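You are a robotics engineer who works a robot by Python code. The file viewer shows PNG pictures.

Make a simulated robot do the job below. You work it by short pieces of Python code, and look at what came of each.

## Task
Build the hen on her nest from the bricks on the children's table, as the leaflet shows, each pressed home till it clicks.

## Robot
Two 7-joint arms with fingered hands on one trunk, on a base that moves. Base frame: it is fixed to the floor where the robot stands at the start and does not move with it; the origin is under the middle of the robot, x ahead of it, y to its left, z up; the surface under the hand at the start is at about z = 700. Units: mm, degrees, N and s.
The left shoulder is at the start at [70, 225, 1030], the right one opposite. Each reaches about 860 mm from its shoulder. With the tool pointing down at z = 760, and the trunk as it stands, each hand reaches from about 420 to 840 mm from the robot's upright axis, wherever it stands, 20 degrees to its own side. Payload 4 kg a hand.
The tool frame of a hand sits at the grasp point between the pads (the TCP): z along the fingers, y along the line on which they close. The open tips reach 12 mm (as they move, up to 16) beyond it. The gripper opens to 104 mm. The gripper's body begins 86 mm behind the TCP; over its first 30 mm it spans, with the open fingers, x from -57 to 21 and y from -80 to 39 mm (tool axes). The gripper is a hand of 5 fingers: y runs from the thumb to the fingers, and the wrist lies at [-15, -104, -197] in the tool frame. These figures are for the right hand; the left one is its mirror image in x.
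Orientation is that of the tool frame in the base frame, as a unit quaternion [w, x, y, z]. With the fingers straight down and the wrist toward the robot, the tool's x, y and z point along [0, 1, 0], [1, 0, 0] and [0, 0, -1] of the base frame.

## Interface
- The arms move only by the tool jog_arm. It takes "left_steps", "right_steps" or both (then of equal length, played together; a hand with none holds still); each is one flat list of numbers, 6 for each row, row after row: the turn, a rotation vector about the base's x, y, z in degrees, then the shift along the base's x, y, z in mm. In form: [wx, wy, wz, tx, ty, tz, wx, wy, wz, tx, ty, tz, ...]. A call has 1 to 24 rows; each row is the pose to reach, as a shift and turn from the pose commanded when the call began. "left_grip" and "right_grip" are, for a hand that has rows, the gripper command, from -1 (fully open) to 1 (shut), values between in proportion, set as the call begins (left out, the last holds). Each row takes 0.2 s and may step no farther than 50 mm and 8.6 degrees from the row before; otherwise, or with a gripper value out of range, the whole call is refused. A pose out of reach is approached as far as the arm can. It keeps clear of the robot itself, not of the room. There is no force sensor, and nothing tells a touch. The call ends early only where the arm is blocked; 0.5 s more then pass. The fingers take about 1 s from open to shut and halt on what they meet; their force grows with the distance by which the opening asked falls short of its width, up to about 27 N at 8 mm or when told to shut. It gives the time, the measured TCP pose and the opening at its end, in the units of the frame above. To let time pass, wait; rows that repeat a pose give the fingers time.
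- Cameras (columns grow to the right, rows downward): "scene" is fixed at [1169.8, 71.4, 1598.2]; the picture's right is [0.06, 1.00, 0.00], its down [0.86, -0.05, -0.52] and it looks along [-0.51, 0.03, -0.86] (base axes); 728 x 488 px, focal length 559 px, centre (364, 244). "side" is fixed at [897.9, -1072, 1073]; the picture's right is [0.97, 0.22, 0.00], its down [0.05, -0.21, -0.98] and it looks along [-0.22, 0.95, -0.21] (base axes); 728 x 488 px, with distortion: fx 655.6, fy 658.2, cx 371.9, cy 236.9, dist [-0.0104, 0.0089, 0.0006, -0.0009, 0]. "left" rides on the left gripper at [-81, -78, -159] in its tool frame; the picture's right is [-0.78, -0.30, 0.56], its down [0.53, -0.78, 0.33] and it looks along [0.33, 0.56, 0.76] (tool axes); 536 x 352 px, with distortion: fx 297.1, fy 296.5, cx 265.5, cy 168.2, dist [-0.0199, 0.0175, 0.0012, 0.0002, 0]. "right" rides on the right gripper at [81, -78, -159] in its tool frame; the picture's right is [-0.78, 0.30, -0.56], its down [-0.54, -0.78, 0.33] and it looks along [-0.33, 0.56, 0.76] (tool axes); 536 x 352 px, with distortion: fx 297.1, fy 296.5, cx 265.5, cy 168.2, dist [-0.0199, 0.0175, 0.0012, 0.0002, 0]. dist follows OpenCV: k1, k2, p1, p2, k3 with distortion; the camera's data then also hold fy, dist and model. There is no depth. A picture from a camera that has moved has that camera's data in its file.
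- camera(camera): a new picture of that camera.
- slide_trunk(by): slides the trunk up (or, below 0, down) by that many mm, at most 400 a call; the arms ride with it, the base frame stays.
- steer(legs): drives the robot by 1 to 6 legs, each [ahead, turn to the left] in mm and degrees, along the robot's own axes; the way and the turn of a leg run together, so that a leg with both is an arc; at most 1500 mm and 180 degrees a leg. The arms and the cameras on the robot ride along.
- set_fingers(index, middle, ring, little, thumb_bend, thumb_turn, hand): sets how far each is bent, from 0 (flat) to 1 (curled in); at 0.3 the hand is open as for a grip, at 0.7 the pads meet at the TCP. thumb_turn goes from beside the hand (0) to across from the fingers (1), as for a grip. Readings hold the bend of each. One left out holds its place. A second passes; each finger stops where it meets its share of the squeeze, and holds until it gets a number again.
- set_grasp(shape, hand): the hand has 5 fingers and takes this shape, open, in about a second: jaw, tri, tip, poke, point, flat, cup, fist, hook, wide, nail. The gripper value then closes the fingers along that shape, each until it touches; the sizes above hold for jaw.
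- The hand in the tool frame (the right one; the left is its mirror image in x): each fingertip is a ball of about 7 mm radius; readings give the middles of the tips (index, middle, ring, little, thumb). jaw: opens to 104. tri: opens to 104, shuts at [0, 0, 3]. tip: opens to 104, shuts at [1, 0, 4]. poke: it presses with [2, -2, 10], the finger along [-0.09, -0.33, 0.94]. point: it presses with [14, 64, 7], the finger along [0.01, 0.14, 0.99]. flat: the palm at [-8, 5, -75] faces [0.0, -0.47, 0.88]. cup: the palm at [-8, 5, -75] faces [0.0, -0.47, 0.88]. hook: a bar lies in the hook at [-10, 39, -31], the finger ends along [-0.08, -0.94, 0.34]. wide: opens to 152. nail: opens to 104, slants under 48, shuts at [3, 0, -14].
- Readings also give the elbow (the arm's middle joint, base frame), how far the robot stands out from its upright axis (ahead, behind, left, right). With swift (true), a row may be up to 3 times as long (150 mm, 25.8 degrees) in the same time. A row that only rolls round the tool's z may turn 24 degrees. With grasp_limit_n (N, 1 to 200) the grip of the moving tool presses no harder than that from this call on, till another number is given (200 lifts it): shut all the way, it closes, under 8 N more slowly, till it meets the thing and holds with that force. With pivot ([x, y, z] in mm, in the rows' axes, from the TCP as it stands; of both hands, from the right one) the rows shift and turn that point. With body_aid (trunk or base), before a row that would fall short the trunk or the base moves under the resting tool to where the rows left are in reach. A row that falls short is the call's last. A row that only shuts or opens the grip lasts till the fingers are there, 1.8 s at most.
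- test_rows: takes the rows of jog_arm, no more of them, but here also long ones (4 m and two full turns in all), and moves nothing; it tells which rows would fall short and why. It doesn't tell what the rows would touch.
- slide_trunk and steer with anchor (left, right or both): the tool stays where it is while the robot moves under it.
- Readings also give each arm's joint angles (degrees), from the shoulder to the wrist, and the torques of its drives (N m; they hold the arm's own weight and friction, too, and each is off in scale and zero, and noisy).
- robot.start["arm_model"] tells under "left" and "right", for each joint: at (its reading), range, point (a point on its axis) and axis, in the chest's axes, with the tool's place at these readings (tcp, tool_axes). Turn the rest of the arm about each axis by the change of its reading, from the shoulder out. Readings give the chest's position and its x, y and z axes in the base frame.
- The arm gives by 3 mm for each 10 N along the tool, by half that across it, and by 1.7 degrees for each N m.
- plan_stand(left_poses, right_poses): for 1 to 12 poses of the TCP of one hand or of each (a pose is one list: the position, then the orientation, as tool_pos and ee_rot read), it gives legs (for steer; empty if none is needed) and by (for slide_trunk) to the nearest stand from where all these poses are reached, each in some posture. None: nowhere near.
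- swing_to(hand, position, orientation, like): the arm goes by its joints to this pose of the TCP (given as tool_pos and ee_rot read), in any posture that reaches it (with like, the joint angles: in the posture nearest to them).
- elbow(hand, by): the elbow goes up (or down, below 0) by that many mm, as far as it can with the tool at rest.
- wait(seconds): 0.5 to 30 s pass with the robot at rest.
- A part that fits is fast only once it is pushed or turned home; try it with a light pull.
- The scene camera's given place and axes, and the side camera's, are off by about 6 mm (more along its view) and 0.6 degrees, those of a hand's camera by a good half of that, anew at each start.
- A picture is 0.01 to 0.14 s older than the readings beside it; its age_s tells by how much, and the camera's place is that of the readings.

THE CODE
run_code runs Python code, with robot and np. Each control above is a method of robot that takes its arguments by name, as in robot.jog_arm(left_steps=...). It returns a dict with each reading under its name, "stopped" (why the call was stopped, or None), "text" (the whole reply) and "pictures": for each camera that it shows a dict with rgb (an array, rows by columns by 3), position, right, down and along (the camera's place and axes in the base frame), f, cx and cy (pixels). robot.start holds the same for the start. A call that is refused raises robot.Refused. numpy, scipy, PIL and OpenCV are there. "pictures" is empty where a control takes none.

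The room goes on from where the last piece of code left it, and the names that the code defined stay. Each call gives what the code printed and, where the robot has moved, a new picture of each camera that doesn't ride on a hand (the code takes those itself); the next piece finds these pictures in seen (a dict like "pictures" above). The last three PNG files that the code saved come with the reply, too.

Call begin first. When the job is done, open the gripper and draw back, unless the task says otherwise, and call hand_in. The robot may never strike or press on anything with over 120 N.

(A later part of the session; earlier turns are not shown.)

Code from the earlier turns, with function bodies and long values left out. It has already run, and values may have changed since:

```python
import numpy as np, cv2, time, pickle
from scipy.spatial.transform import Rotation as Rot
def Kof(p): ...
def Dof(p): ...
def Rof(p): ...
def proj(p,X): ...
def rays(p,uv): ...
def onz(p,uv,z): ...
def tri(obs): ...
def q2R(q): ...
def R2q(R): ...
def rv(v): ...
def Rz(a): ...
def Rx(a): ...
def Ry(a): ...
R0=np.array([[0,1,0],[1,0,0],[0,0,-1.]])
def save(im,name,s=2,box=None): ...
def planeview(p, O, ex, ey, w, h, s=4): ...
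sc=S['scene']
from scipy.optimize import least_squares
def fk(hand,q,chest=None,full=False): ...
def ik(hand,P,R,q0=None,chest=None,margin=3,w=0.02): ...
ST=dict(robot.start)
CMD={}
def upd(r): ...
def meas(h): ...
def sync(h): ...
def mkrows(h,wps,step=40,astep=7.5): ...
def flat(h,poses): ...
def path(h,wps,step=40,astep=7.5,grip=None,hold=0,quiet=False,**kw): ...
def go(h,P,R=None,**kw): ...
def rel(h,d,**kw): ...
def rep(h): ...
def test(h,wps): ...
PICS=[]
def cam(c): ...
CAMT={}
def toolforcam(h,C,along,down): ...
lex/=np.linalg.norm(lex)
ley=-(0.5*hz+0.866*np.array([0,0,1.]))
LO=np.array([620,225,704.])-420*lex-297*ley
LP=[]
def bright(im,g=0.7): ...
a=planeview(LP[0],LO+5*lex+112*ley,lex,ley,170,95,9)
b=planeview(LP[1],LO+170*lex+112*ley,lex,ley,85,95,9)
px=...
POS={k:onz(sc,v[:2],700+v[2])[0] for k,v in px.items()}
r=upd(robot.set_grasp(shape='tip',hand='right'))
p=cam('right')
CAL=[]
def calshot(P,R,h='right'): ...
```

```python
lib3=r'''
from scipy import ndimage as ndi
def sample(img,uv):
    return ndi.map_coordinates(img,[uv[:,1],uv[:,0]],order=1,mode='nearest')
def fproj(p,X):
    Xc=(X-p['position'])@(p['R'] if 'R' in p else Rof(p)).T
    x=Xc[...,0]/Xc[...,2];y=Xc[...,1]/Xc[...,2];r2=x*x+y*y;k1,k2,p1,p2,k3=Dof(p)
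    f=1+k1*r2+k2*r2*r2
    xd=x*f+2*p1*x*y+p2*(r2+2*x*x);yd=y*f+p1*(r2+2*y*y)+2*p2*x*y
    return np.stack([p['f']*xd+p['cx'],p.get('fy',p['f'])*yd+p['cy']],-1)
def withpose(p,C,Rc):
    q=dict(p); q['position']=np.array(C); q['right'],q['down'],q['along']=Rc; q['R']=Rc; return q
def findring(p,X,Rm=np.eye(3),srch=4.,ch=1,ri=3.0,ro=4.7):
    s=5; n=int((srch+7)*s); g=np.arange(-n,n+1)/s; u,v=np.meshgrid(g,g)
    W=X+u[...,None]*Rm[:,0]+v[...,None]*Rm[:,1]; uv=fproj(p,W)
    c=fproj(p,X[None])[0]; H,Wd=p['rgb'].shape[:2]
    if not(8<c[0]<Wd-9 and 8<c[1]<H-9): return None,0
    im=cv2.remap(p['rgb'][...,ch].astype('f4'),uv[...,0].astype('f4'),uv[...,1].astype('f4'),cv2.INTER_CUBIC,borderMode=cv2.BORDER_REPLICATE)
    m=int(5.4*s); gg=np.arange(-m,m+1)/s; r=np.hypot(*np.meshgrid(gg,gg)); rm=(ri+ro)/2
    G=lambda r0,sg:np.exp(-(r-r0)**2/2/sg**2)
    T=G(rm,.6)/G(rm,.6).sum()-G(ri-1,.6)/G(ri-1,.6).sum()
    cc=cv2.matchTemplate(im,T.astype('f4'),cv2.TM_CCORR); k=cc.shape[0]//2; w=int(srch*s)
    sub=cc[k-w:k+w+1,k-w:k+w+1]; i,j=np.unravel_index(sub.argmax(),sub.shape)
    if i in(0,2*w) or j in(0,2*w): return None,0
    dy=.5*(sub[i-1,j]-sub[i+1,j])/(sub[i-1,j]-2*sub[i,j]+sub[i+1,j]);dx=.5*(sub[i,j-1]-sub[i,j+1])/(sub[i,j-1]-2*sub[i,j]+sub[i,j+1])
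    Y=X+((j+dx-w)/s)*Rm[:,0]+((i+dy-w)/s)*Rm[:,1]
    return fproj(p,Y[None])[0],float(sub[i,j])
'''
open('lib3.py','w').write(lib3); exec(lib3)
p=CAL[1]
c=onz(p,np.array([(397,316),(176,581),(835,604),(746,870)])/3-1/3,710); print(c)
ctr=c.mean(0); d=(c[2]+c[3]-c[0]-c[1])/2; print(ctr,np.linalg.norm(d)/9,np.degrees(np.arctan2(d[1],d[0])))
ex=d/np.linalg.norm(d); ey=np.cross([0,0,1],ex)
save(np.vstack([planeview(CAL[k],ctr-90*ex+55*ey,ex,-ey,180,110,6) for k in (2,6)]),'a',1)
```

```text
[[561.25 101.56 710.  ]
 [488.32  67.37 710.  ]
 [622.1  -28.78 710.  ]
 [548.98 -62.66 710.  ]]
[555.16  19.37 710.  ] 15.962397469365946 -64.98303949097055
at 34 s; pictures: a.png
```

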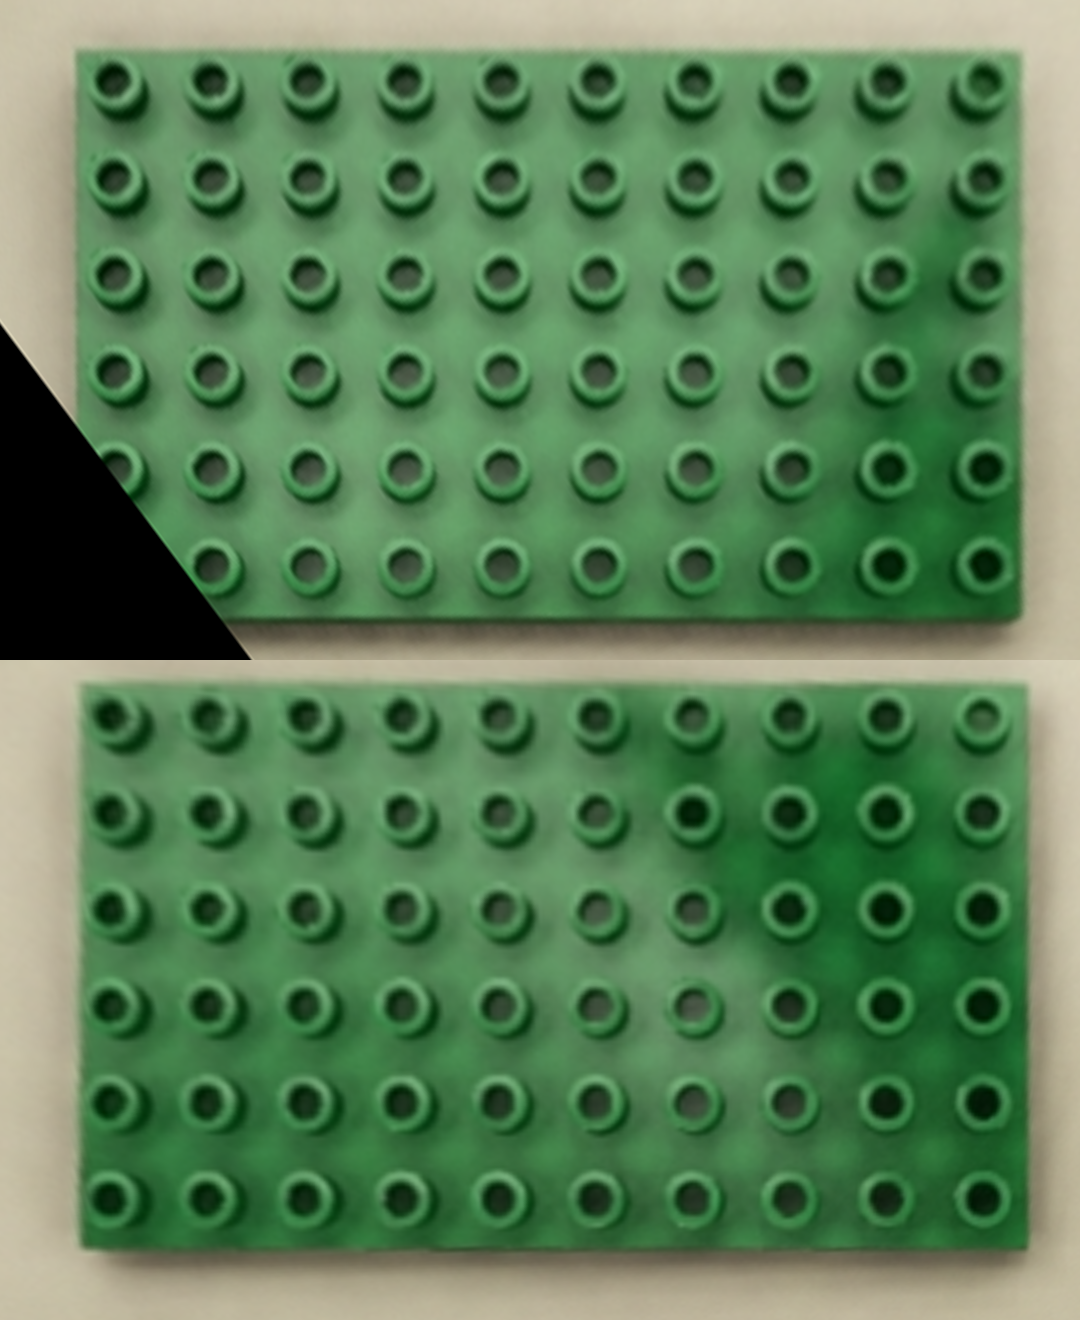

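```python
lib4=r'''
GRID=np.array([[(i-4.5)*16,(j-2.5)*16,0] for i in range(10) for j in range(6)])
def pnp_grid(p,ctr,yaw,G=GRID,srch=6.,minsc=12):
    Rm=Rz(yaw); X=G@Rm.T+ctr; q=withpose(p,p['position'],Rof(p))
    for it,sr in enumerate((srch,2.,1.2)):
        ob=[];idx=[]
        for k,x in enumerate(X):
            uv,s=findring(q,x,Rm,sr)
            if uv is not None and s>minsc: ob.append(uv);idx.append(k)
        ob=np.array(ob);idx=np.array(idx)
        C0,Rc0=q['position'],q['R']
        def f(v): return (fproj(withpose(p,C0+v[:3],Rc0@rv(v[3:]).T),X[idx])-ob).ravel()
        s=least_squares(f,np.zeros(6),loss='cauchy',f_scale=1. if it==0 else .3); v=s.x
        q=withpose(p,C0+v[:3],Rc0@rv(v[3:]).T)
    e=np.linalg.norm(s.fun.reshape(-1,2),axis=1); ok=e<.7
    return q,idx[ok],ob[ok],float(np.sqrt((e[ok]**2).mean()))
'''
open('lib4.py','w').write(lib4); exec(lib4)
OBS=[]
for p in CAL:
    q,idx,ob,e=pnp_grid(p,ctr,-65); OBS.append((idx,ob)); print(len(idx),round(e,3),q['position']-p['position'],np.degrees(Rot.from_matrix(q['R'].T@Rof(p)).as_rotvec()))
cpos0=np.array([81,-78,-159.]); cR0=CAMT['right'][1]
def hand_eye(CAL,OBS,cpos0,cR0,ctr,yaw,src='cmd',pitch=False):
    n=len(CAL)
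    def f(v,parts=False):
        cp=cpos0+v[:3]; cR=cR0@rv(v[3:6]).T; c=ctr+v[6:9]; Rm=Rz(yaw+v[9]); out=[];
        for k,(p,(idx,ob)) in enumerate(zip(CAL,OBS)):
            d=v[11+6*k:17+6*k]; P,R=p[src]; P=P+d[:3]; R=rv(d[3:])@R
            q=withpose(p,P+R@cp,cR@R.T)
            out.append((fproj(q,(GRID[idx]*(1+v[10]*.01*pitch))@Rm.T+c)-ob).ravel()/.4); out.append(d[:3]/.6); out.append(d[3:]/.15)
        out.append(v[:3]/4);out.append([v[10]*.01])
        return np.concatenate(out)
    s=least_squares(f,np.zeros(11+6*n)); v=s.x; cov=np.linalg.inv(s.jac.T@s.jac)
    print(src,'cost',s.cost,'cam',v[:6],'plate',ctr+v[6:9],yaw+v[9],'pitch',16*(1+v[10]*.01),'sd',np.sqrt(np.diag(cov))[:11])
    return v
for src in('cmd','tool'):
    for pt in(0,1): v=hand_eye(CAL,OBS,cpos0,cR0,ctr,-65,src,pt)
v=hand_eye(CAL,OBS,cpos0,cR0,ctr,-65,'cmd',0); print(v[11:].reshape(-1,6))
```

```text
60 0.099 [-1.18  3.38 -2.75] [-0.48 -0.16 -0.23]
60 0.118 [-1.17  1.95 -2.47] [-0.38 -0.35 -0.06]
58 0.114 [-1.9   2.53 -2.41] [-0.26 -0.21 -0.12]
60 0.093 [ 1.6   2.07 -2.55] [-0.45 -0.12 -0.12]
51 0.071 [ 3.15 -0.53 -2.89] [-0.52  0.4  -0.09]
60 0.143 [-3.42  1.69 -2.46] [-0.27 -0.31 -0.14]
60 0.123 [-6.78 -0.02 -2.24] [-0.1  -0.39 -0.08]
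60 0.105 [-7.3   0.68 -3.6 ] [ 0.05 -0.42 -0.14]
60 0.114 [-2.51  2.19 -2.27] [-0.39 -0.36 -0.34]
60 0.107 [-2.95  2.92 -2.58] [-0.63 -0.25 -0.29]
60 0.112 [-1.43  1.98 -4.01] [-0.53 -0.11 -0.15]
60 0.095 [-1.9   3.58 -3.57] [-0.52 -0.02 -0.07]
cmd cost 49.62362854731701 cam [ 3.75  2.24  2.62  0.19 -0.44 -0.36] plate [556.16  20.99 709.66] -64.53762642702482 pitch 16.0 sd [  0.67   0.45   1.22   0.07   0.07   0.33   0.32   0.32   1.22   0.33 100.  ]
cmd cost 46.91244713099413 cam [ 4.13  1.14  0.7   0.19 -0.44 -0.37] plate [556.2   21.11 708.67] -64.53052729952061 pitch 16.200571059404297 sd [0.69 0.65 1.48 0.07 0.07 0.33 0.32 0.33 1.29 0.33 0.54]
tool cost 41.73765334723499 cam [ 3.72  2.15  2.1   0.15 -0.42 -0.35] plate [557.2   21.39 710.55] -64.49066258705365 pitch 16.0 sd [  0.67   0.45   1.23   0.07   0.07   0.33   0.32   0.32   1.22   0.33 100.  ]
tool cost 41.19381569689936 cam [ 3.89  1.66  1.25  0.15 -0.42 -0.35] plate [557.22  21.44 710.1 ] -64.48665859343203 pitch 16.089848721575216 sd [0.69 0.65 1.48 0.07 0.07 0.33 0.32 0.32 1.3  0.33 0.54]
cmd cost 49.62362854731701 cam [ 3.75  2.24  2.62  0.19 -0.44 -0.36] plate [556.16  20.99 709.66] -64.53762642702482 pitch 16.0 sd [  0.67   0.45   1.22   0.07   0.07   0.33   0.32   0.32   1.22   0.33 100.  ]
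[[-0.39 -0.93 -0.23 -0.09  0.01  0.18]
 [ 0.66 -1.45  0.04 -0.05 -0.06  0.19]
 [-0.44 -0.49  0.13  0.02 -0.01  0.2 ]
 [ 0.17  0.26  0.37 -0.01 -0.13 -0.01]
 [ 0.36  0.29 -0.07 -0.01 -0.01 -0.03]
 [-0.45  0.9   0.1   0.04  0.14 -0.14]
 [ 0.05  0.13  0.37  0.05  0.02 -0.12]
 [ 0.29 -0.31 -0.31 -0.06 -0.05 -0.14]
 [ 0.04  0.71 -0.27  0.04  0.06 -0.25]
 [-0.29  0.54  0.51 -0.01  0.09  0.06]
 [-0.64  0.22  0.06 -0.01  0.07  0.03]
 [ 0.63  0.13 -0.71 -0.09 -0.06  0.02]]
at 34 s; pictures: none, as the robot has not moved
```

```python
CMD['right']=(CMD['right'][0]+np.array([0.8,0.5,0.4]),CMD['right'][1])
for p in CAL: p['cmd']=(p['cmd'][0]+np.array([0.8,0.5,0.4]),p['cmd'][1])
def grip(h,g,n=2,**kw):
    r=upd(robot.jog_arm(**{h+'_steps':[0.]*6*n,h+'_grip':float(g)},**kw)); return r
FT={}
ims=[]
for shp in ['tri','nail','tip']:
    upd(robot.set_grasp(shape=shp,hand='right')); print(shp); FT[shp]=[]
    for g in [-1,-0.6,-0.3,0,0.2,0.4,0.6,0.8,1]:
        r=grip('right',g); t=np.array(r['right_fingertips']); FT[shp].append((g,r['right_width'],t))
        print(g,r['right_width'],t[0],t[1],t[2] if shp=='tri' else '',t[4],r['right_bend'])
        if g==0.4:
            ims.append((cam('right')['rgb'][100:340,160:400],cam('side')['rgb'][150:250,270:370]))
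save(np.hstack([a for a,b in ims]),'a',2.3); save(np.hstack([b for a,b in ims]),'b',5)
```

```text
tri
-1 96.5 [ 7.8 57.8  2.6] [-9.3 58.9  4.6] [-24.9  -7.3 -54.7] [ -0.3 -60.9   0.8] [0.3, 0.3, 0.95, 0.96, 0.35, 0.97]
-0.6 82.1 [ 9.5 47.7  3.9] [-8.7 48.8  3.9] [-24.9  -7.3 -54.7] [  0.  -50.5   3.1] [0.38, 0.38, 0.95, 0.96, 0.38, 0.98]
-0.3 66.8 [ 8.9 41.4  3.9] [-8.7 40.7  3.3] [-24.9  -7.3 -54.7] [ -0.3 -41.9   3.4] [0.44, 0.44, 0.95, 0.96, 0.45, 0.99]
0 50.9 [ 9.4 32.6  3.9] [-9.6 32.7  3.7] [-24.9  -7.3 -54.7] [ -0.3 -34.3   3.7] [0.5, 0.5, 0.95, 0.96, 0.51, 1.0]
0.2 41.4 [ 9.4 27.9  3.9] [-8.5 27.9  4.7] [-24.9  -7.3 -54.7] [  0.1 -27.6   3.3] [0.54, 0.54, 0.95, 0.96, 0.53, 1.0]
0.4 30.6 [ 7.8 23.5  4.1] [-9.2 22.5  4.4] [-24.9  -7.3 -54.7] [ -0.4 -24.3   2.8] [0.58, 0.58, 0.95, 0.96, 0.58, 1.0]
0.6 21.6 [ 8.4 17.8  3.6] [-8.3 17.9  4.8] [-25.3  -6.8 -56.3] [  0.7 -19.5   3.4] [0.62, 0.62, 0.95, 0.96, 0.61, 1.0]
0.8 10.1 [ 7.8 10.3  3.8] [-8.2 12.4  2.8] [-25.3  -6.8 -56.3] [  0.1 -11.7   3.1] [0.67, 0.67, 0.95, 0.96, 0.66, 1.0]
1 0.0 [8.7 3.8 4.1] [-7.5  2.4  3. ] [-24.8  -7.3 -57.6] [ 1.1 -1.2  1.5] [0.71, 0.71, 0.97, 0.98, 0.7, 1.0]
nail
-1 103.9 [ 1.2 57.7  2.8] [ -9.   -3.  -47.1]  [  0.1 -60.2   1.9] [0.3, 0.93, 0.95, 0.96, 0.3, 0.97]
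-0.6 86.3 [-0.7 42.7  6.3] [ -8.5  -3.4 -48.2]  [  0.3 -40.9   4. ] [0.39, 0.93, 0.95, 0.96, 0.4, 0.99]
-0.3 70.0 [ 1.2 36.   1.3] [ -8.9  -3.9 -46.9]  [  0.1 -37.9   1.6] [0.48, 0.93, 0.95, 0.96, 0.46, 1.0]
0 52.1 [  0.3  32.  -11.7] [ -8.9  -3.9 -46.9]  [ -0.1 -33.4 -12.1] [0.57, 0.93, 0.95, 0.96, 0.38, 1.0]
0.2 43.2 [  0.8  28.2 -14.1] [ -8.9  -3.9 -46.9]  [  1.  -28.4 -14.9] [0.63, 0.93, 0.95, 0.96, 0.41, 1.0]
0.4 31.0 [  1.9  22.2 -12.9] [ -8.9  -3.9 -46.9]  [  1.7 -23.1 -15.8] [0.7, 0.93, 0.95, 0.96, 0.5, 1.0]
0.6 20.8 [  3.   16.7 -13.9] [ -8.9  -3.9 -46.9]  [  2.5 -18.4 -14.9] [0.72, 0.93, 0.95, 0.96, 0.5, 1.0]
0.8 10.8 [  3.8  12.1 -14.1] [ -8.9  -3.9 -46.9]  [  2.9 -12.8 -15.2] [0.74, 0.93, 0.95, 0.96, 0.5, 1.0]
1 0.0 [  4.7   2.3 -13.6] [ -9.1  -4.3 -49.9]  [  1.9  -6.9 -16. ] [0.77, 0.95, 0.97, 0.98, 0.51, 1.0]
tip
-1 94.4 [ 0.5 54.5  3.9] [ -7.8  -3.2 -47.7]  [  0.4 -60.5   1.7] [0.33, 0.93, 0.95, 0.96, 0.34, 0.97]
-0.6 82.4 [-0.4 48.1  4.1] [ -8.2  -3.6 -46.8]  [  0.2 -48.4   3. ] [0.38, 0.93, 0.95, 0.96, 0.39, 0.99]
-0.3 68.1 [ 0.2 39.9  3.9] [ -8.7  -3.8 -46.8]  [ -0.1 -42.    2.8] [0.44, 0.93, 0.95, 0.96, 0.44, 1.0]
0 50.9 [ 1.  32.8  4.8] [ -8.9  -3.2 -47.3]  [ -0.4 -33.9   4.3] [0.5, 0.93, 0.95, 0.96, 0.51, 1.0]
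0.2 38.3 [-0.3 27.7  3.5] [ -8.7  -4.2 -46.6]  [  0.2 -27.5   3.4] [0.53, 0.93, 0.95, 0.96, 0.55, 1.0]
0.4 27.8 [-0.6 22.   4.2] [ -8.7  -4.2 -46.6]  [ -0.8 -22.5   3.4] [0.58, 0.93, 0.95, 0.96, 0.59, 1.0]
0.6 19.9 [ 1.1 17.   4.2] [ -8.7  -4.2 -46.6]  [ -0.4 -16.8   1.5] [0.62, 0.93, 0.95, 0.96, 0.62, 1.0]
0.8 12.1 [0.6 9.3 3.4] [ -8.7  -4.2 -46.6]  [  0.  -10.9   2. ] [0.68, 0.93, 0.95, 0.96, 0.66, 1.0]
1 0.1 [2.3 5.1 3.6] [ -9.   -4.2 -50. ]  [-1.8 -2.4  2.3] [0.7, 0.95, 0.97, 0.98, 0.7, 1.0]
at 71 s; pictures: scene, side, a.png, b.png
```

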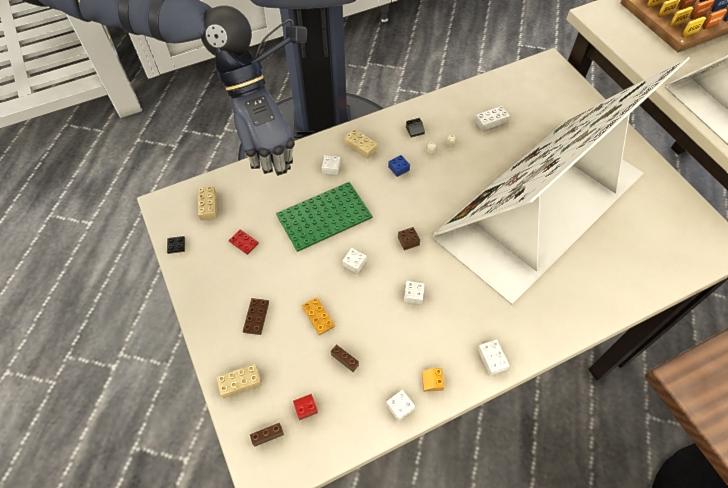

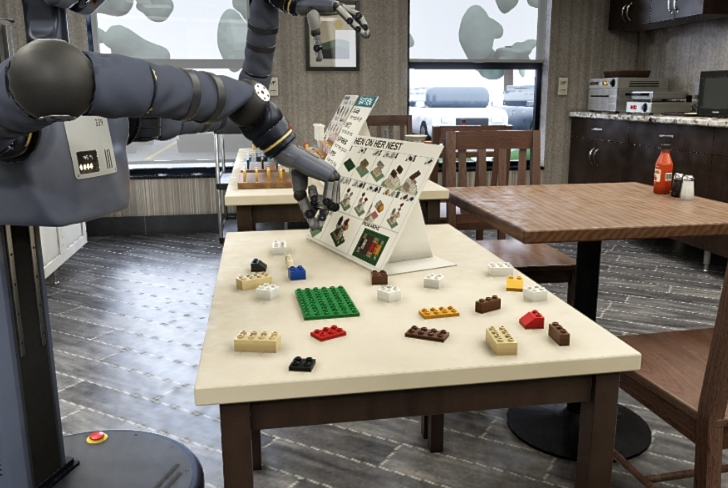

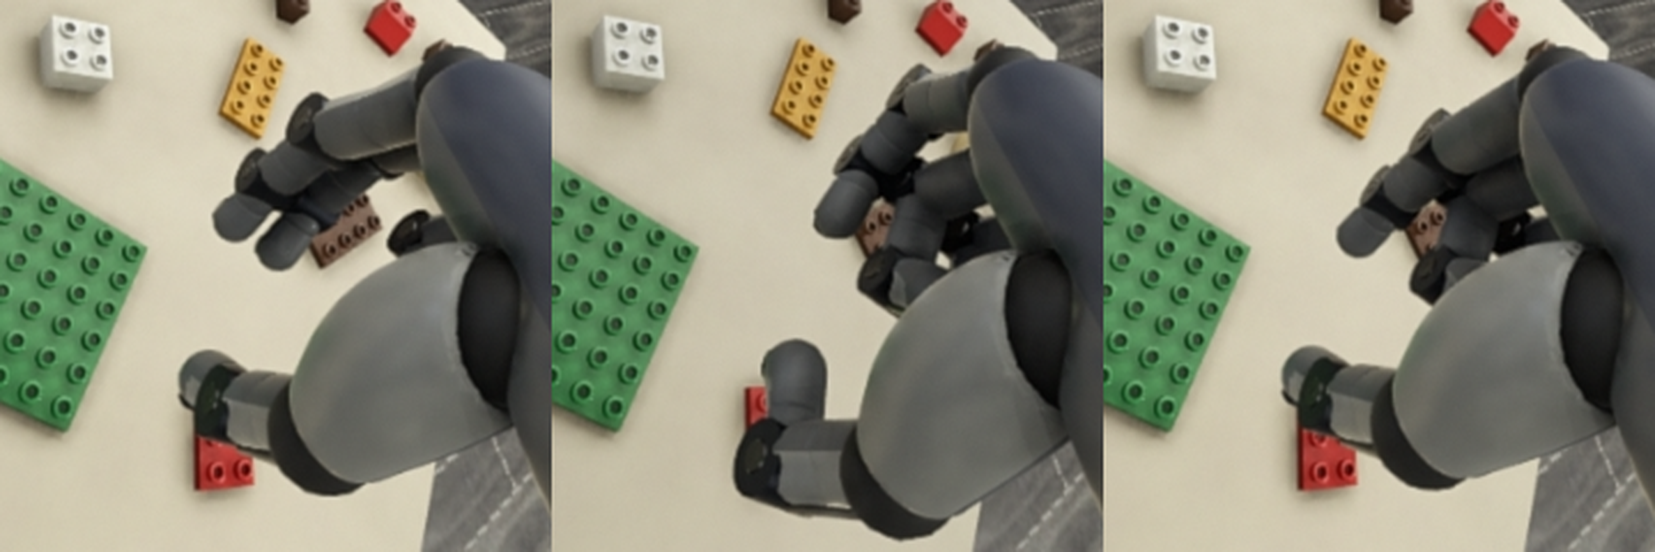

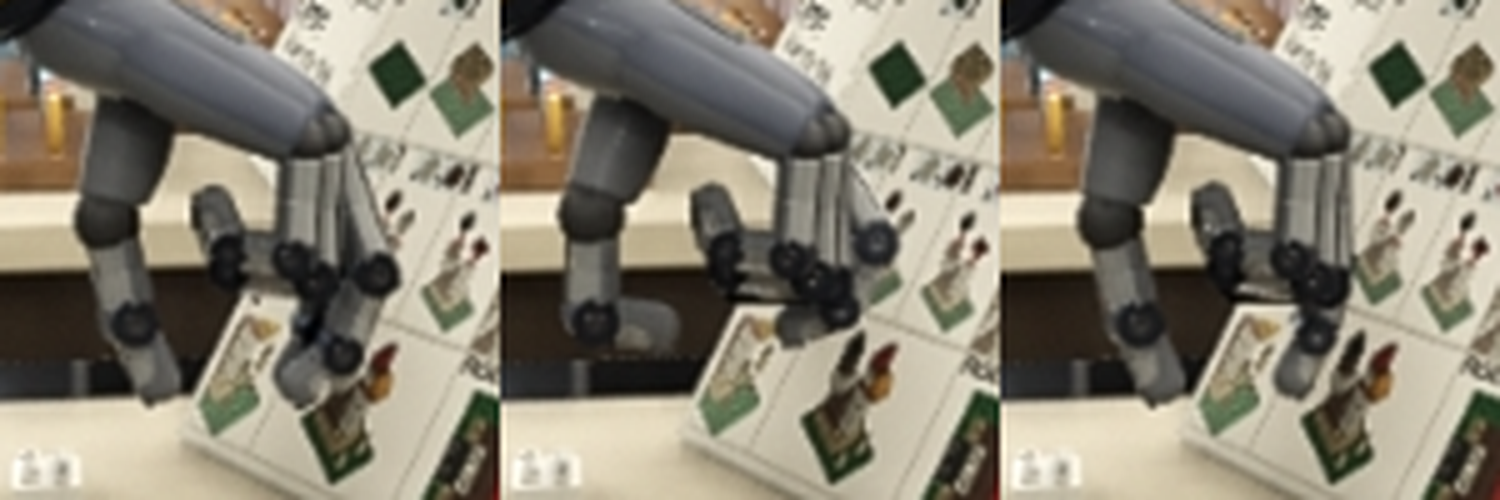

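```python
lib5=r'''
DIM=dict(H=19.2,HP=6.4,sh=3.6,ro=4.75,ri=2.9,cl=0.15,lip=3.4,flat=16.)
def geom(kind,nx,ny,D=None):
    D=D or DIM
    h=D['HP'] if kind=='plate' else D['H']; a=nx*8-D['cl']; b=ny*8-D['cl']
    studs=[((i-(nx-1)/2)*16,(j-(ny-1)/2)*16) for i in range(nx) for j in range(ny)]
    if kind=='slope':   # studs at -x, slopes down toward +x
        studs=[s for s in studs if s[0]<0]; prof=[(-a,0),(a,0),(a,D['lip']),(D['flat']-16,h),(-a,h)]
    else: prof=[(-a,0),(a,0),(a,h),(-a,h)]
    segs=[];planes=[]
    if kind!='round':
        n=len(prof)
        for k in range(n):
            (x0,z0),(x1,z1)=prof[k],prof[(k+1)%n]
            for y in(-b,b): segs.append((np.array([x0,y,z0]),np.array([x1,y,z1])))
            segs.append((np.array([x0,-b,z0]),np.array([x0,b,z0])))
            nn=np.array([z1-z0,0,-(x1-x0)]);nn=nn/np.linalg.norm(nn); planes.append(np.r_[nn,nn@[x0,0,z0]])
        planes+=[np.array([0,1,0,b]),np.array([0,-1,0,b])]
        bodies=[np.array(planes,float)]
    else: bodies=[prism(0,0,a,0,h)]
    bodies+=[prism(x,y,D['ro'],h-.5,h+D['sh']) for x,y in studs]
    return dict(kind=kind,h=h,a=a,b=b,studs=studs,segs=segs,bodies=bodies,D=D)
def prism(x,y,r,z0,z1,n=12):
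    an=np.arange(n)*2*np.pi/n; N=np.c_[np.cos(an),np.sin(an),0*an]
    return np.vstack([np.c_[N,N@[x,y,0]+r*.97],[0,0,1,z1],[0,0,-1,-z0]])
def edgepts(g,Cl,ds=2.):
    X=[];T=[];K=[]
    for si,(A,B) in enumerate(g['segs']):
        L=np.linalg.norm(B-A); nom=g.setdefault('ns',{}).setdefault(si,max(1,int((L-2)/ds)))
        for t in (np.arange(nom)+.5)/nom: X.append(A+(B-A)*(1+t*(L-2))/L);T.append((B-A)/L);K.append(0 if max(A[2],B[2])>.1 else 3)
    def circ(x,y,z,r,n,k):
        for an in np.arange(n)*2*np.pi/n: X.append([x+r*np.cos(an),y+r*np.sin(an),z]);T.append([-np.sin(an),np.cos(an),0]);K.append(k)
    D=g['D']
    for x,y in g['studs']:
        circ(x,y,g['h']+D['sh'],D['ri'],10,1); circ(x,y,g['h']+D['sh'],D['ro'],12,2)
    if g['kind']=='round':
        circ(0,0,g['h'],g['a'],24,0);circ(0,0,0,g['a'],24,3)
        d=np.hypot(*Cl[:2]);a0=np.arctan2(Cl[1],Cl[0]);da=np.arccos(min(1,g['a']/d))
        for s in(-1,1):
            for z in np.linspace(1.5,g['h']-1.5,9): X.append([g['a']*np.cos(a0+s*da),g['a']*np.sin(a0+s*da),z]);T.append([0,0,1]);K.append(0)
    return np.array(X,float),np.array(T,float),np.array(K)
def hidden(Xl,Cl,bodies,shr=.12):
    hid=np.zeros(len(Xl),bool); d=Cl-Xl
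    for B in bodies:
        num=(B[:,3]-shr)[None]-Xl@B[:,:3].T; den=d@B[:,:3].T
        with np.errstate(all='ignore'): t=num/den
        t0=np.where(den<0,t,-1e9).max(1); t1=np.where(den>0,t,1e9).min(1)
        par=((np.abs(den)<1e-12)&(num<0)).any(1)
        hid|=(np.maximum(t0,0)<np.minimum(t1,1))&~par
    return hid
def hid_caps(X,C,caps):
    hid=np.zeros(len(X),bool); d=C-X; L=np.linalg.norm(d,axis=1); d=d/L[:,None]
    for A,B,r in caps:
        n=max(2,int(np.linalg.norm(B-A)/3))
        for t in np.linspace(0,1,n):
            S=A+(B-A)*t; s=np.clip(((S-X)*d).sum(1),0,L); hid|=np.linalg.norm(X+d*s[:,None]-S,axis=1)<r
    return hid
def visible(p,g,P,R,others=(),caps=()):
    C=p['position']; Cl=R.T@(C-P); X,T,K=edgepts(g,Cl); hid=hidden(X,Cl,g['bodies']); W=X@R.T+P
    for g2,P2,R2 in others: hid|=hidden((W-P2)@R2,R2.T@(C-P2),g2['bodies'] if len(g2['bodies'])<20 else g2['bodies'][:1])
    if len(caps): hid|=hid_caps(W,C,caps)
    uv=fproj(p,W); H,Wd=p['rgb'].shape[:2]; hid|=(uv[:,0]<3)|(uv[:,0]>Wd-4)|(uv[:,1]<3)|(uv[:,1]>H-4)
    return X,T,K,~hid
def prep(p):
    if 'sp' not in p:
        im=np.sqrt(p['rgb'].astype('f4')/255.+.004)*255
        p['sp']=[ndi.spline_filter(im[...,c],order=3,output=np.float32,mode='nearest') for c in range(3)]
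    return p['sp']
def search(p,W,TW,K,rng):
    sp=prep(p); uv=fproj(p,W); t=fproj(p,W+.2*TW)-uv; t/=np.linalg.norm(t,axis=1)[:,None]+1e-9; n=np.c_[-t[:,1],t[:,0]]
    s=np.arange(-rng-.75,rng+.76,.25); prof=0
    for o in(-.5,.5):
        Q=uv[:,None]+n[:,None]*s[None,:,None]+o*t[:,None]
        prof=prof+np.stack([ndi.map_coordinates(c,[Q[...,1],Q[...,0]],order=3,prefilter=False,mode='nearest') for c in sp],-1)/2
    df=prof[:,4:]-prof[:,:-4]; gm=np.linalg.norm(df,axis=2); s2=s[2:-2]
    # hole edge: dark inside
    sg=np.sign((n*(fproj(p,W+.2*np.cross(TW,np.array([0,0,1.])))-uv)).sum(1))
    gm=np.where((K==1)[:,None]&(df.sum(2)*sg[:,None]<0),0,gm)
    pk=(gm[:,1:-1]>=gm[:,:-2])&(gm[:,1:-1]>gm[:,2:]); sc_=np.where(pk,gm[:,1:-1]**.7*np.exp(-.5*(s2[1:-1]/(rng*.8))**2),0)
    j=sc_.argmax(1)+1; i=np.arange(len(W)); a,b,c=gm[i,j-1],gm[i,j],gm[i,j+1]
    off=s2[j]+.25*.5*(a-c)/np.minimum(a-2*b+c,-1e-6); st=np.where(sc_.max(1)>0,b,0)
    off=np.where(st>0,off,0)
    return uv+n*off[:,None],n,st
KW=np.array([1,.8,.45,.6])
def fitpose(views,g,P,R,dof='xyr',rngs=(4,3,2,1.5,1.2),prior=None,kw=KW,verbose=False):
    """views: list of (p,others,caps). dof of x y z a(tilt x) b(tilt y) r(yaw). prior: sd per dof about the start pose"""
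    ix=['xyzabr'.index(c) for c in dof]; P0=np.array(P,float);R0_=R; v=np.zeros(6); cz=np.array([0,0,g['h']/2])
    def pose(v):
        Rn=rv(v[3:])@R0_; return P0+v[:3]+R0_@cz-Rn@cz,Rn
    for rng in rngs:
        P,R=pose(v); data=[]
        for p,oth,caps in views:
            X,T,K,ok=visible(p,g,P,R,oth,caps); X,T,K=X[ok],T[ok],K[ok]
            if len(X)<5: continue
            m,n,st=search(p,X@R.T+P,T@R.T,K,rng); w=np.clip(st/18,0,1)*kw[K]*(st>3)
            data.append((p,X,m,n,w))
        fs=max(.25,rng/5)
        def f(x,raw=False):
            u=v.copy();u[ix]=x; Pn,Rn=pose(u); out=[]
            for p,X,m,n,w in data:
                e=((fproj(p,X@Rn.T+Pn)-m)*n).sum(1)
                out.append(e[w>.2] if raw else w*np.sign(e)*np.sqrt(np.log1p((e/fs)**2))*.5)
            if prior is not None and not raw: out.append(x/np.array(prior))
            return np.concatenate(out)
        s=least_squares(f,v[ix],x_scale=1.,diff_step=None,max_nfev=25); v[ix]=s.x
    P,R=pose(v); e=f(s.x,True)
    try: sd=np.sqrt(np.diag(np.linalg.inv(s.jac.T@s.jac)))
    except Exception: sd=None
    return P,R,dict(n=len(e),inl=float((np.abs(e)<.5).mean()),med=float(np.median(np.abs(e))),sd=sd,d=v,score=float(sum((w*np.exp(-(((fproj(p,X@R.T+P)-m)*n).sum(1)/.5)**2)).sum() for p,X,m,n,w in data)))
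def overlay(p,items,center,half=45,s=8,caps=(),col=(255,0,255),gam=.8):
    c=np.round(fproj(p,np.array(center,float)[None])[0]).astype(int); x0,y0=c[0]-half,c[1]-half
    M=np.array([[s,0,-(x0-.5)*s-.5],[0,s,-(y0-.5)*s-.5]],float)
    im=cv2.warpAffine(p['rgb'],M,(2*half*s,2*half*s),flags=cv2.INTER_CUBIC); im=(255*(im/255.)**gam).astype('u1')
    for k,(g,P,R) in enumerate(items):
        X,T,K,ok=visible(p,g,P,R,[it for j,it in enumerate(items) if j!=k],caps)
        uv=fproj(p,X[ok]@R.T+P)@M[:,:2].T+M[:,2]
        for u in uv: cv2.circle(im,(int(u[0]*16),int(u[1]*16)),22,col if k==0 else (0,200,255),-1,cv2.LINE_AA,4)
    return im
def yawof(R): return float(np.degrees(np.arctan2(R[1,0],R[0,0])))
def tiltof(R): return np.degrees([-R[1,2],R[0,2]])
'''
open('lib5.py','w').write(lib5); exec(lib5)
v=hand_eye(CAL,OBS,cpos0,cR0,ctr,-65,'tool',0)
HE={'right':(cpos0+v[:3],cR0@rv(v[3:6]).T)}
PC=ctr+v[6:9]; PYAW=-65+v[9]
CQ=[pnp_grid(withpose(p,p['tool'][0]+p['tool'][1]@HE['right'][0],HE['right'][1]@p['tool'][1].T),PC,PYAW,srch=3)[0] for p in CAL]
g22=geom('brick',2,2)
w=onz(CQ[1],np.array([(724,237),(767,249),(731,280),(774,293)])/3-1/3,723);print(w)
c=w.mean(0); d=w[1]+w[3]-w[0]-w[2]; yaw=np.degrees(np.arctan2(d[1],d[0]))
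t=time.time()
P,R,info=fitpose([(CQ[k],(),()) for k in (0,1,2,3,4,5,8,10,11)],g22,[c[0],c[1],700.5],Rz(yaw),'xyzabr'); print(P,yawof(R),tiltof(R),info,time.time()-t)
save(np.hstack([overlay(CQ[k],[(g22,P,R)],P+[0,0,10],half=40,s=7) for k in (2,3,4)]),'a',1)
```

```text
tool cost 41.73765334723499 cam [ 3.72  2.15  2.1   0.15 -0.42 -0.35] plate [557.2   21.39 710.55] -64.49066258705365 pitch 16.0 sd [  0.67   0.45   1.23   0.07   0.07   0.33   0.32   0.32   1.22   0.33 100.  ]
[[660.63  86.13 723.  ]
 [673.91  77.26 723.  ]
 [652.5   73.08 723.  ]
 [665.03  63.66 723.  ]]
[663.85  74.94 700.05] -34.66133471687558 [ 0.06 -0.38] {'n': 1584, 'inl': 0.7430555555555556, 'med': 0.269874197165238, 'sd': array([0.15, 0.06, 0.16, 0.19, 0.2 , 0.18]), 'd': array([ 0.78, -0.11, -0.45,  0.06, -0.38,  0.67]), 'score': 790.8088499374285} 0.6833882331848145
at 71 s; pictures: a.png
```

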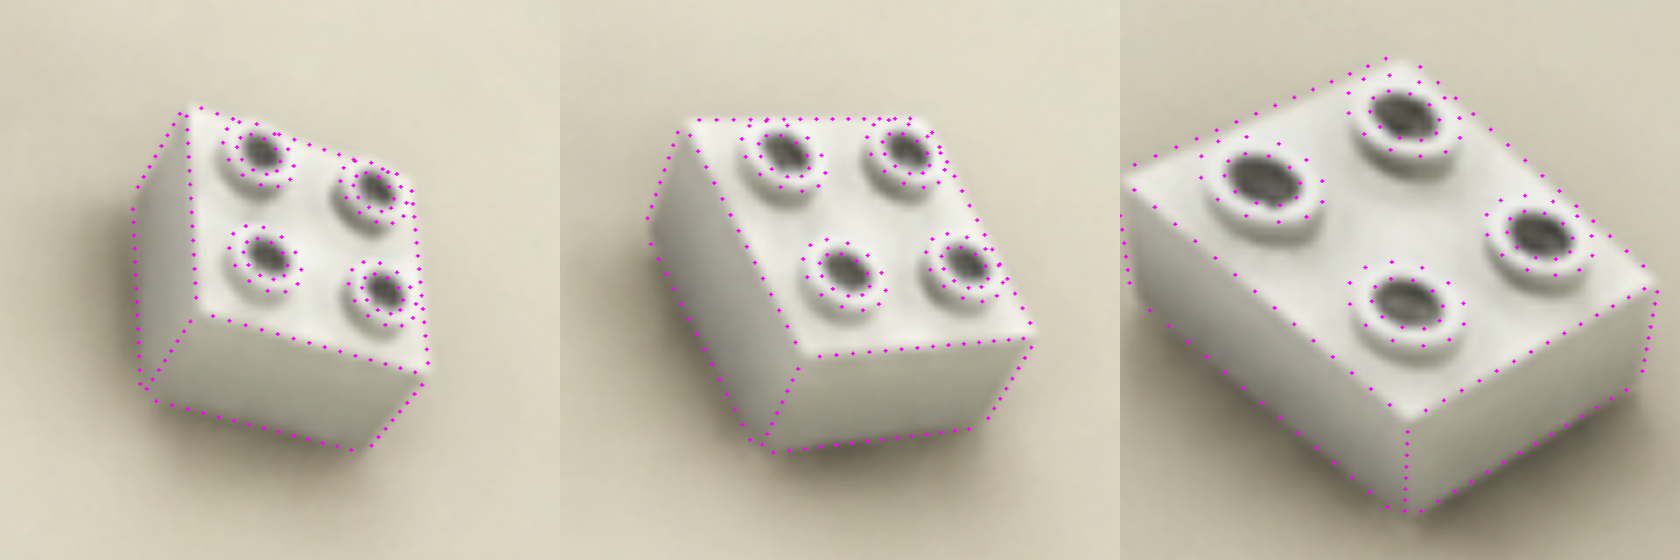

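```python
def fitdims(kind,nx,ny,P,R,views,names,D0=None):
    D=dict(D0 or DIM)
    for it in range(4):
        g=geom(kind,nx,ny,D); P,R,info=fitpose([(q,(),()) for q in views],g,P,R,'xyzr',rngs=(2,1.2))
        data=[]
        for p in views:
            X,T,K,ok=visible(p,g,P,R)
            if ok.sum()<5: continue
            m,n,st=search(p,X[ok]@R.T+P,T[ok]@R.T,K[ok],1.5); data.append((p,ok,m,n,np.clip(st/18,0,1)*KW[K[ok]]*(st>3)))
        def f(x):
            D2=dict(D); D2.update({k:D[k]+x[i] for i,k in enumerate(names)}); g2=geom(kind,nx,ny,D2); g2['ns']=g['ns']; X=edgepts(g2,np.array([100,0,100.]))[0]@(Rz(x[-1])@R).T+P+x[-4:-1]
            return np.concatenate([w*((fproj(p,X[ok])-m)*n).sum(1) for p,ok,m,n,w in data])
        s=least_squares(f,np.zeros(len(names)+4),loss='cauchy',f_scale=.3); D.update({k:D[k]+s.x[i] for i,k in enumerate(names)}); P=P+s.x[-4:-1]
    print(kind,nx,ny,P,yawof(R),{k:round(D[k],2) for k in names},info['inl'],info['med']); return P,R,D
fitdims('brick',2,2,P,R,[CQ[k] for k in (0,1,2,3,4,5,8,10,11)],['H','sh','ri','ro','cl'])
Pp,Rp,Dp=fitdims('plate',10,6,PC-[0,0,10],Rz(PYAW),[CQ[k] for k in (2,3,4,5,6,7,8,9)],['HP','sh','ri','ro','cl'])
gp=geom('plate',10,6,Dp)
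save(np.hstack([overlay(CQ[k],[(gp,Pp,Rp)],Pp+Rp@o,half=50,s=7) for k,o in ((9,[50,-40,0]),(4,[60,-40,0]))]),'a',1)
```

```text
brick 2 2 [663.61  74.84 700.87] -34.580892527091194 {'H': np.float64(18.49), 'sh': np.float64(4.27), 'ri': np.float64(2.4), 'ro': np.float64(4.92), 'cl': np.float64(0.29)} 0.8989123480486244 0.17074249211187145
plate 10 6 [557.16  21.4  700.14] -64.48525596550252 {'HP': np.float64(5.64), 'sh': np.float64(4.26), 'ri': np.float64(2.7), 'ro': np.float64(4.59), 'cl': np.float64(0.26)} 0.9241127088355082 0.1624395497922011
at 71 s; pictures: a.png
```

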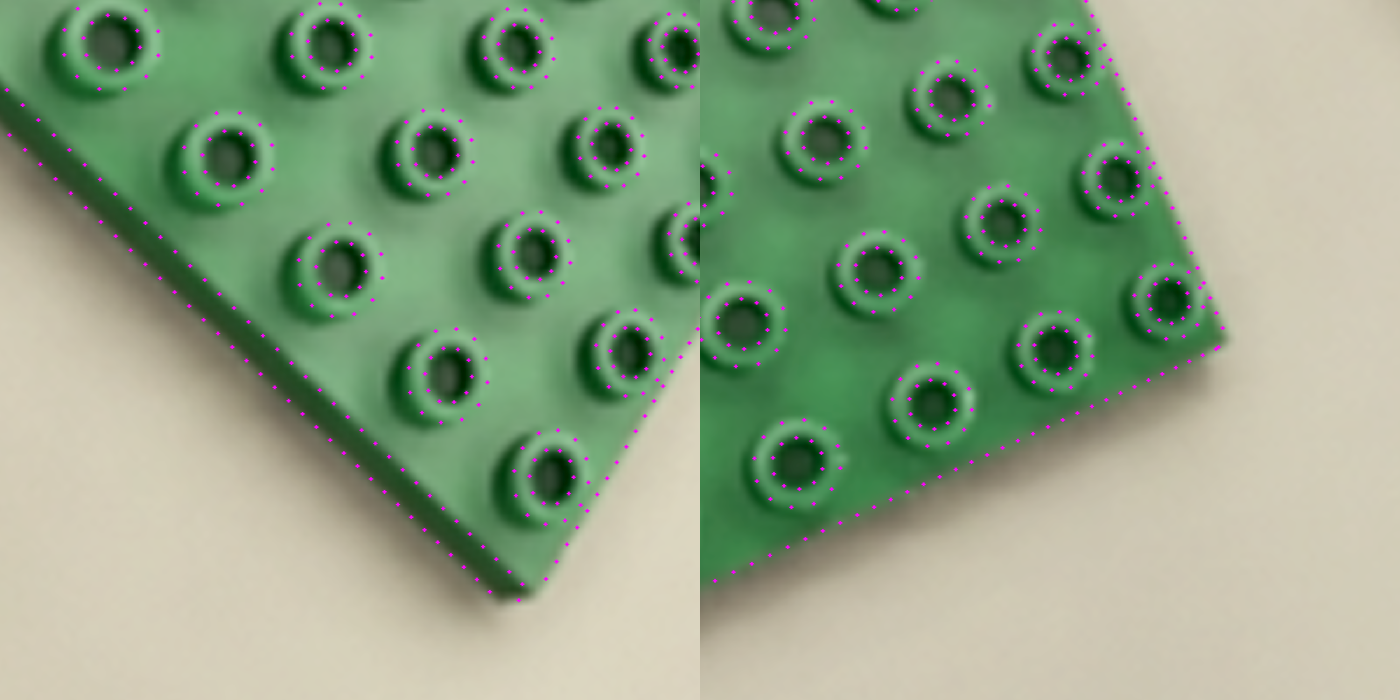

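```python
DIM.update(sh=4.3,ri=2.6,ro=4.7,cl=0.2); KW[3]=.35
lib6=r'''
def fused(h,p,usecmd=True):
    Pm,Rm=p['tool']; Rc=Rof(p).T@CAMT[h][1]; Pc=p['position']-Rm@np.array([81 if h=='right' else -81,-78,-159.])
    Ps=[Pm,Pm,Pc];Rs=[Rm,Rm,Rc]
    if usecmd and np.linalg.norm(CMD[h][0]-Pm)<2.5: Ps+=[CMD[h][0]]*2;Rs+=[CMD[h][1]]*2
    return np.mean(Ps,0),Rot.from_matrix(np.array(Rs)).mean().as_matrix()
def shot(h='right',usecmd=True):
    p=cam(h); P,R=fused(h,p,usecmd); q=withpose(p,P+R@HE[h][0],HE[h][1]@R.T); q['cmd']=CMD[h]; q['shape']=ST[h+'_shape']; q['raw']=p; p['cmd']=CMD[h]; return q
def toolof(q):
    h=q['cam']; R=q['R'].T@HE[h][1]; return q['position']-R@HE[h][0],R
def handcaps(q,inf=1.5):
    P,R=toolof(q); t=q['tips']; sx=1 if q['cam']=='right' else -1; out=[]
    def add(pts,rs):
        for A,B,r in zip(pts[:-1],pts[1:],rs): out.append((P+R@np.array(A,float),P+R@np.array(B,float),r+inf))
    th=t[4]; ip=th+[0,-10,-21]; mc=np.array([0,-34+.42*th[1],-53]); add([th,ip,mc,[-4*sx,-34,-92]],[7,9,15])
    for k in range(2 if q['shape']=='tri' else 1):
        f=t[k]; add([f,f+[0,13,-13],np.array([f[0],34+.55*f[1],-37]),[f[0],33,-85]],[7,8,9])
    add([[-9*sx,30,-30],[-9*sx,0,-28]],[9]) if q['shape']!='tri' else None
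    return out
def fitcam(q,items,others=(),caps=(),rngs=(3,2,1.3,1.1),prior=(1.,1.,1.,.2,.2,.25)):
    C0,Rc0=q['position'],q['R']; h=q['cam']; piv=toolof(q)[0] if h in HE else C0; v=np.zeros(6)
    def camv(v): D=rv(v[3:]); return withpose(q,piv+v[:3]+D@(C0-piv),Rc0@D.T)
    prep(q); vis=[]
    for k,(g,P,R) in enumerate(items):
        X,T,K,ok=visible(q,g,P,R,[it for j,it in enumerate(items) if j!=k]+list(others),caps); vis.append((X[ok]@R.T+P,T[ok]@R.T,K[ok]))
    W,T,K=[np.concatenate(x) for x in zip(*vis)]
    for rng in rngs:
        m,n,st=search(camv(v),W,T,K,rng); w=np.clip(st/18,0,1)*KW[K]*(st>3); fs=max(.25,rng/5)
        def f(x,raw=False):
            e=((fproj(camv(x),W)-m)*n).sum(1)
            return e[w>.2] if raw else np.r_[w*np.sign(e)*np.sqrt(np.log1p((e/fs)**2))*.5,x/np.array(prior)]
        s=least_squares(f,v,max_nfev=25); v=s.x
    e=f(v,True); return camv(v),dict(n=len(e),inl=round(float((np.abs(e)<.5).mean()),2),d=v,sd=np.sqrt(np.diag(np.linalg.inv(s.jac.T@s.jac))))
def findpiece(q,g,pos,yaws=None,others=(),caps=(),z=None,span=8):
    # coarse search with a gradient image, then refine
    z=ZT if z is None else z
    im=cv2.GaussianBlur(np.sqrt(q['rgb'].astype('f4')/255.)*255,(0,0),.9); gx=cv2.Sobel(im,cv2.CV_32F,1,0)/8; gy=cv2.Sobel(im,cv2.CV_32F,0,1)/8
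    if yaws is None: yaws=np.arange(0,360 if g['kind']=='slope' else (5 if g['kind']=='round' else (90 if g['a']==g['b'] else 180)),5.)
    o=np.arange(-span,span+.1,1.); off=np.array([[a,b,0] for a in o for b in o]); best=[]; P0=np.array([pos[0],pos[1],z])
    for y in yaws:
        R=Rz(y); X,T,K,ok=visible(q,g,P0,R,others,caps); W=X[ok]@R.T+P0
        if len(W)<10: continue
        uv=fproj(q,W); t=fproj(q,W+.2*T[ok]@R.T)-uv; t/=np.linalg.norm(t,axis=1)[:,None]
        U=fproj(q,W[None]+off[:,None]).astype('f4')
        a=cv2.remap(gx,U[...,0],U[...,1],cv2.INTER_LINEAR);b=cv2.remap(gy,U[...,0],U[...,1],cv2.INTER_LINEAR)
        s=np.sqrt(np.linalg.norm(-t[None,:,1,None]*a+t[None,:,0,None]*b,axis=2))@KW[K[ok]]/KW[K[ok]].sum()
        k=s.argmax(); best.append((s[k],y,P0+off[k]))
    best.sort(key=lambda b:-b[0]); res=[]
    for s,y,P in best[:4]:
        P,R,info=fitpose([(q,others,caps)],g,P,Rz(y),'xy' if g['kind']=='round' else 'xyr',rngs=(2.5,1.8,1.2)); res.append((info['score']/max(info['n'],1)**.5,P,R,info))
    res.sort(key=lambda b:-b[0]); return res[0][1:]
def gw(w): return float(np.clip(1-w/52.,-1,1))
ZT=700.1
GEO={k:geom(*v) for k,v in dict(base=('plate',10,6),tanA=('brick',2,4),tanB=('brick',2,4),tanC=('brick',2,4),w24=('brick',4,2),wA=('brick',2,2),wB=('brick',2,2),wC=('brick',2,2),wD=('brick',2,2),w23=('brick',3,2),
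  b13A=('brick',3,1),b13B=('brick',3,1),bplate=('plate',2,4),b22=('brick',2,2),kslope=('slope',2,2),rplate=('plate',3,2),oslope=('slope',2,2),kplate=('plate',2,2),rslope=('slope',2,2),egg1=('round',1,1),egg2=('round',1,1),blue=('brick',2,2),oplate=('plate',2,4)).items()}
BUILT=[('base',np.zeros(3),0.)]
def asm(): return [(GEO[n],PP+PR@t,PR@Rz(y)) for n,t,y in BUILT]
def grip(h,g,n=2,**kw): return upd(robot.jog_arm(**{h+'_steps':[0.]*6*n,h+'_grip':float(g)},**kw))
def resync(h,Rn=None):
    p=cam(h); CMD[h]=fused(h,p,False)
def drive(legs,**kw):
    r=upd(robot.steer(legs=legs,**kw)); print('stopped',r['stopped'],r['robot x, y, heading'],r['chest position'],yawof(np.array(r['chest axes']).T),r['stands out']); resync('left');resync('right'); return r
'''
open('lib6.py','w').write(lib6); exec(lib6)
PP=np.array([PC[0],PC[1],699.7]); PR=Rz(PYAW)
for k in (2,4,6,9):
    p=CAL[k]; q=withpose(p,p['tool'][0]+p['tool'][1]@HE['right'][0],HE['right'][1]@p['tool'][1].T); q2,info=fitcam(q,asm()); print(info,q2['position']-CQ[k]['position'])
go('right',[560,-120,880],Rz(5)@R0)
go('left',[450,300,1170],Ry(-25)@R0)
drive([[0,25]])
```

```text
{'n': 1497, 'inl': 0.86, 'd': array([ 0.38,  0.11,  0.15, -0.04, -0.01,  0.11]), 'sd': array([0.11, 0.09, 0.16, 0.08, 0.08, 0.04])} [0.5  0.06 0.68]
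{'n': 1290, 'inl': 0.86, 'd': array([-0.23,  0.04,  1.6 ,  0.03,  0.02, -0.05]), 'sd': array([0.15, 0.14, 0.2 , 0.1 , 0.12, 0.04])} [-1.06 -0.29  0.54]
{'n': 1595, 'inl': 0.89, 'd': array([-0.09,  0.08, -0.36,  0.07,  0.19, -0.03]), 'sd': array([0.11, 0.09, 0.15, 0.08, 0.08, 0.03])} [-0.45 -0.18  0.23]
{'n': 1491, 'inl': 0.83, 'd': array([ 0.29, -0.5 ,  0.25,  0.02, -0.17, -0.09]), 'sd': array([0.13, 0.12, 0.12, 0.07, 0.07, 0.05])} [-0.35 -0.15 -0.07]
right t=71.8 pos [ 557.9 -119.5  878.8] err [-2.1  0.5 -1.2] rot err [ 0.09 -0.24 -0.06] w 0.1 q [106.0, 40.9, -101.1, 111.3, 65.9, -70.5, 71.6]
left t=73.2 pos [ 446.8  298.8 1169.5] err [-3.2 -1.2 -0.5] rot err [ 0.4  -0.24  0.09] w 104.1 q [96.6, 63.1, -34.0, 122.1, 72.6, -104.4, 44.9]
stopped None [1.7, -0.5, 24.9] [0.4, -0.2, 1033.6] 24.89678832589742 [602.0, 270.0, 593.0, 494.0]
at 75 s; pictures: scene, side
```

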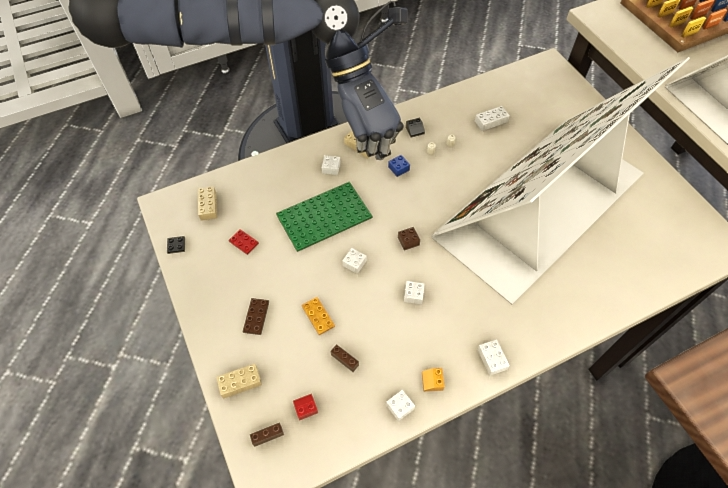

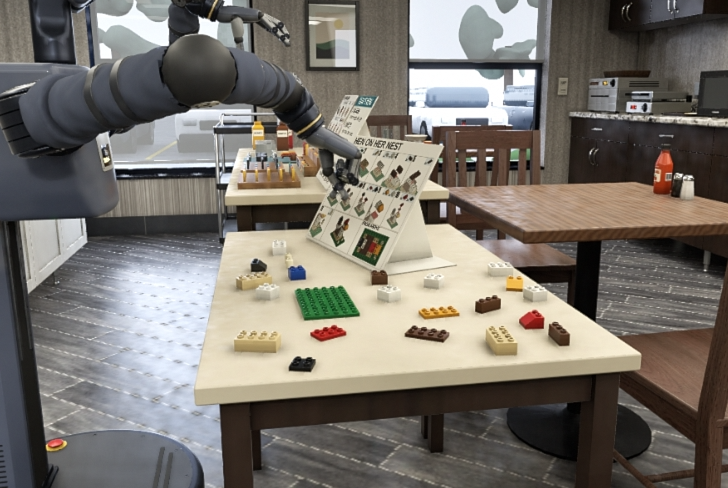

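```python
upd(robot.set_grasp(shape='tri',hand='right'))
go('right',[560,80,880],None)
go('right',[540,-250,800],Rz(0)@R0,grip=gw(84))
q=shot(); caps=handcaps(q)
EST={}
ims=[]
for n in ['tanA','rplate','kplate']:
    P,R,info=findpiece(q,GEO[n],POS[n],caps=caps,span=12); EST[n]=(P,R); print(n,P,yawof(R),info)
    ims.append(overlay(q,[(GEO[n],P,R)],P,half=50,s=5,caps=caps))
save(np.hstack(ims),'a',1)
def drawcaps(q,caps,s=2):
    im=cv2.resize(q['rgb'],None,fx=s,fy=s,interpolation=cv2.INTER_CUBIC)
    for A,B,r in caps:
        for t in np.linspace(0,1,5):
            X=A+(B-A)*t; u=(fproj(q,X[None])[0]+.5)*s; rr=r*q['f']/((X-q['position'])@q['along'])*s
            cv2.circle(im,(int(u[0]),int(u[1])),int(rr),(255,0,255),1)
    return im
save(drawcaps(q,caps),'b',1)
```

```text
right t=76.9 pos [558.2  79.9 881.4] err [-1.8 -0.1  1.4] rot err [0.17 0.01 0.  ] w 97.6 q [105.9, 49.1, -101.0, 116.4, 65.5, -69.9, 68.3]
right t=79.2 pos [ 539.7 -250.2  800.3] err [-0.3 -0.2  0.3] rot err [ 0.   -0.16  0.32] w 82.9 q [102.5, 106.6, -108.0, 132.9, 52.3, -66.3, 58.7]
tanA [ 520.47 -201.97  700.1 ] 96.92790770610543 {'n': 321, 'inl': 0.9532710280373832, 'med': 0.1675097229426799, 'sd': array([0.06, 0.05, 0.13]), 'd': array([ 0.43, -0.32,  0.  ,  0.  ,  0.  ,  1.93]), 'score': 179.90578656125984}
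rplate [ 607.9  -128.62  700.1 ] 49.40435705202845 {'n': 231, 'inl': 0.8354978354978355, 'med': 0.2657098986896899, 'sd': array([0.08, 0.08, 0.3 ]), 'd': array([-0.19, -0.03,  0.  ,  0.  ,  0.  , -0.6 ]), 'score': 117.02744476368755}
kplate [ 607.39 -252.73  700.1 ] 94.57716207766076 {'n': 169, 'inl': 0.6982248520710059, 'med': 0.33426318775420016, 'sd': array([0.12, 0.14, 0.61]), 'd': array([ 0.12, -1.11,  0.  ,  0.  ,  0.  ,  9.58]), 'score': 74.27265977003219}
at 79 s; pictures: scene, side, a.png, b.png
```

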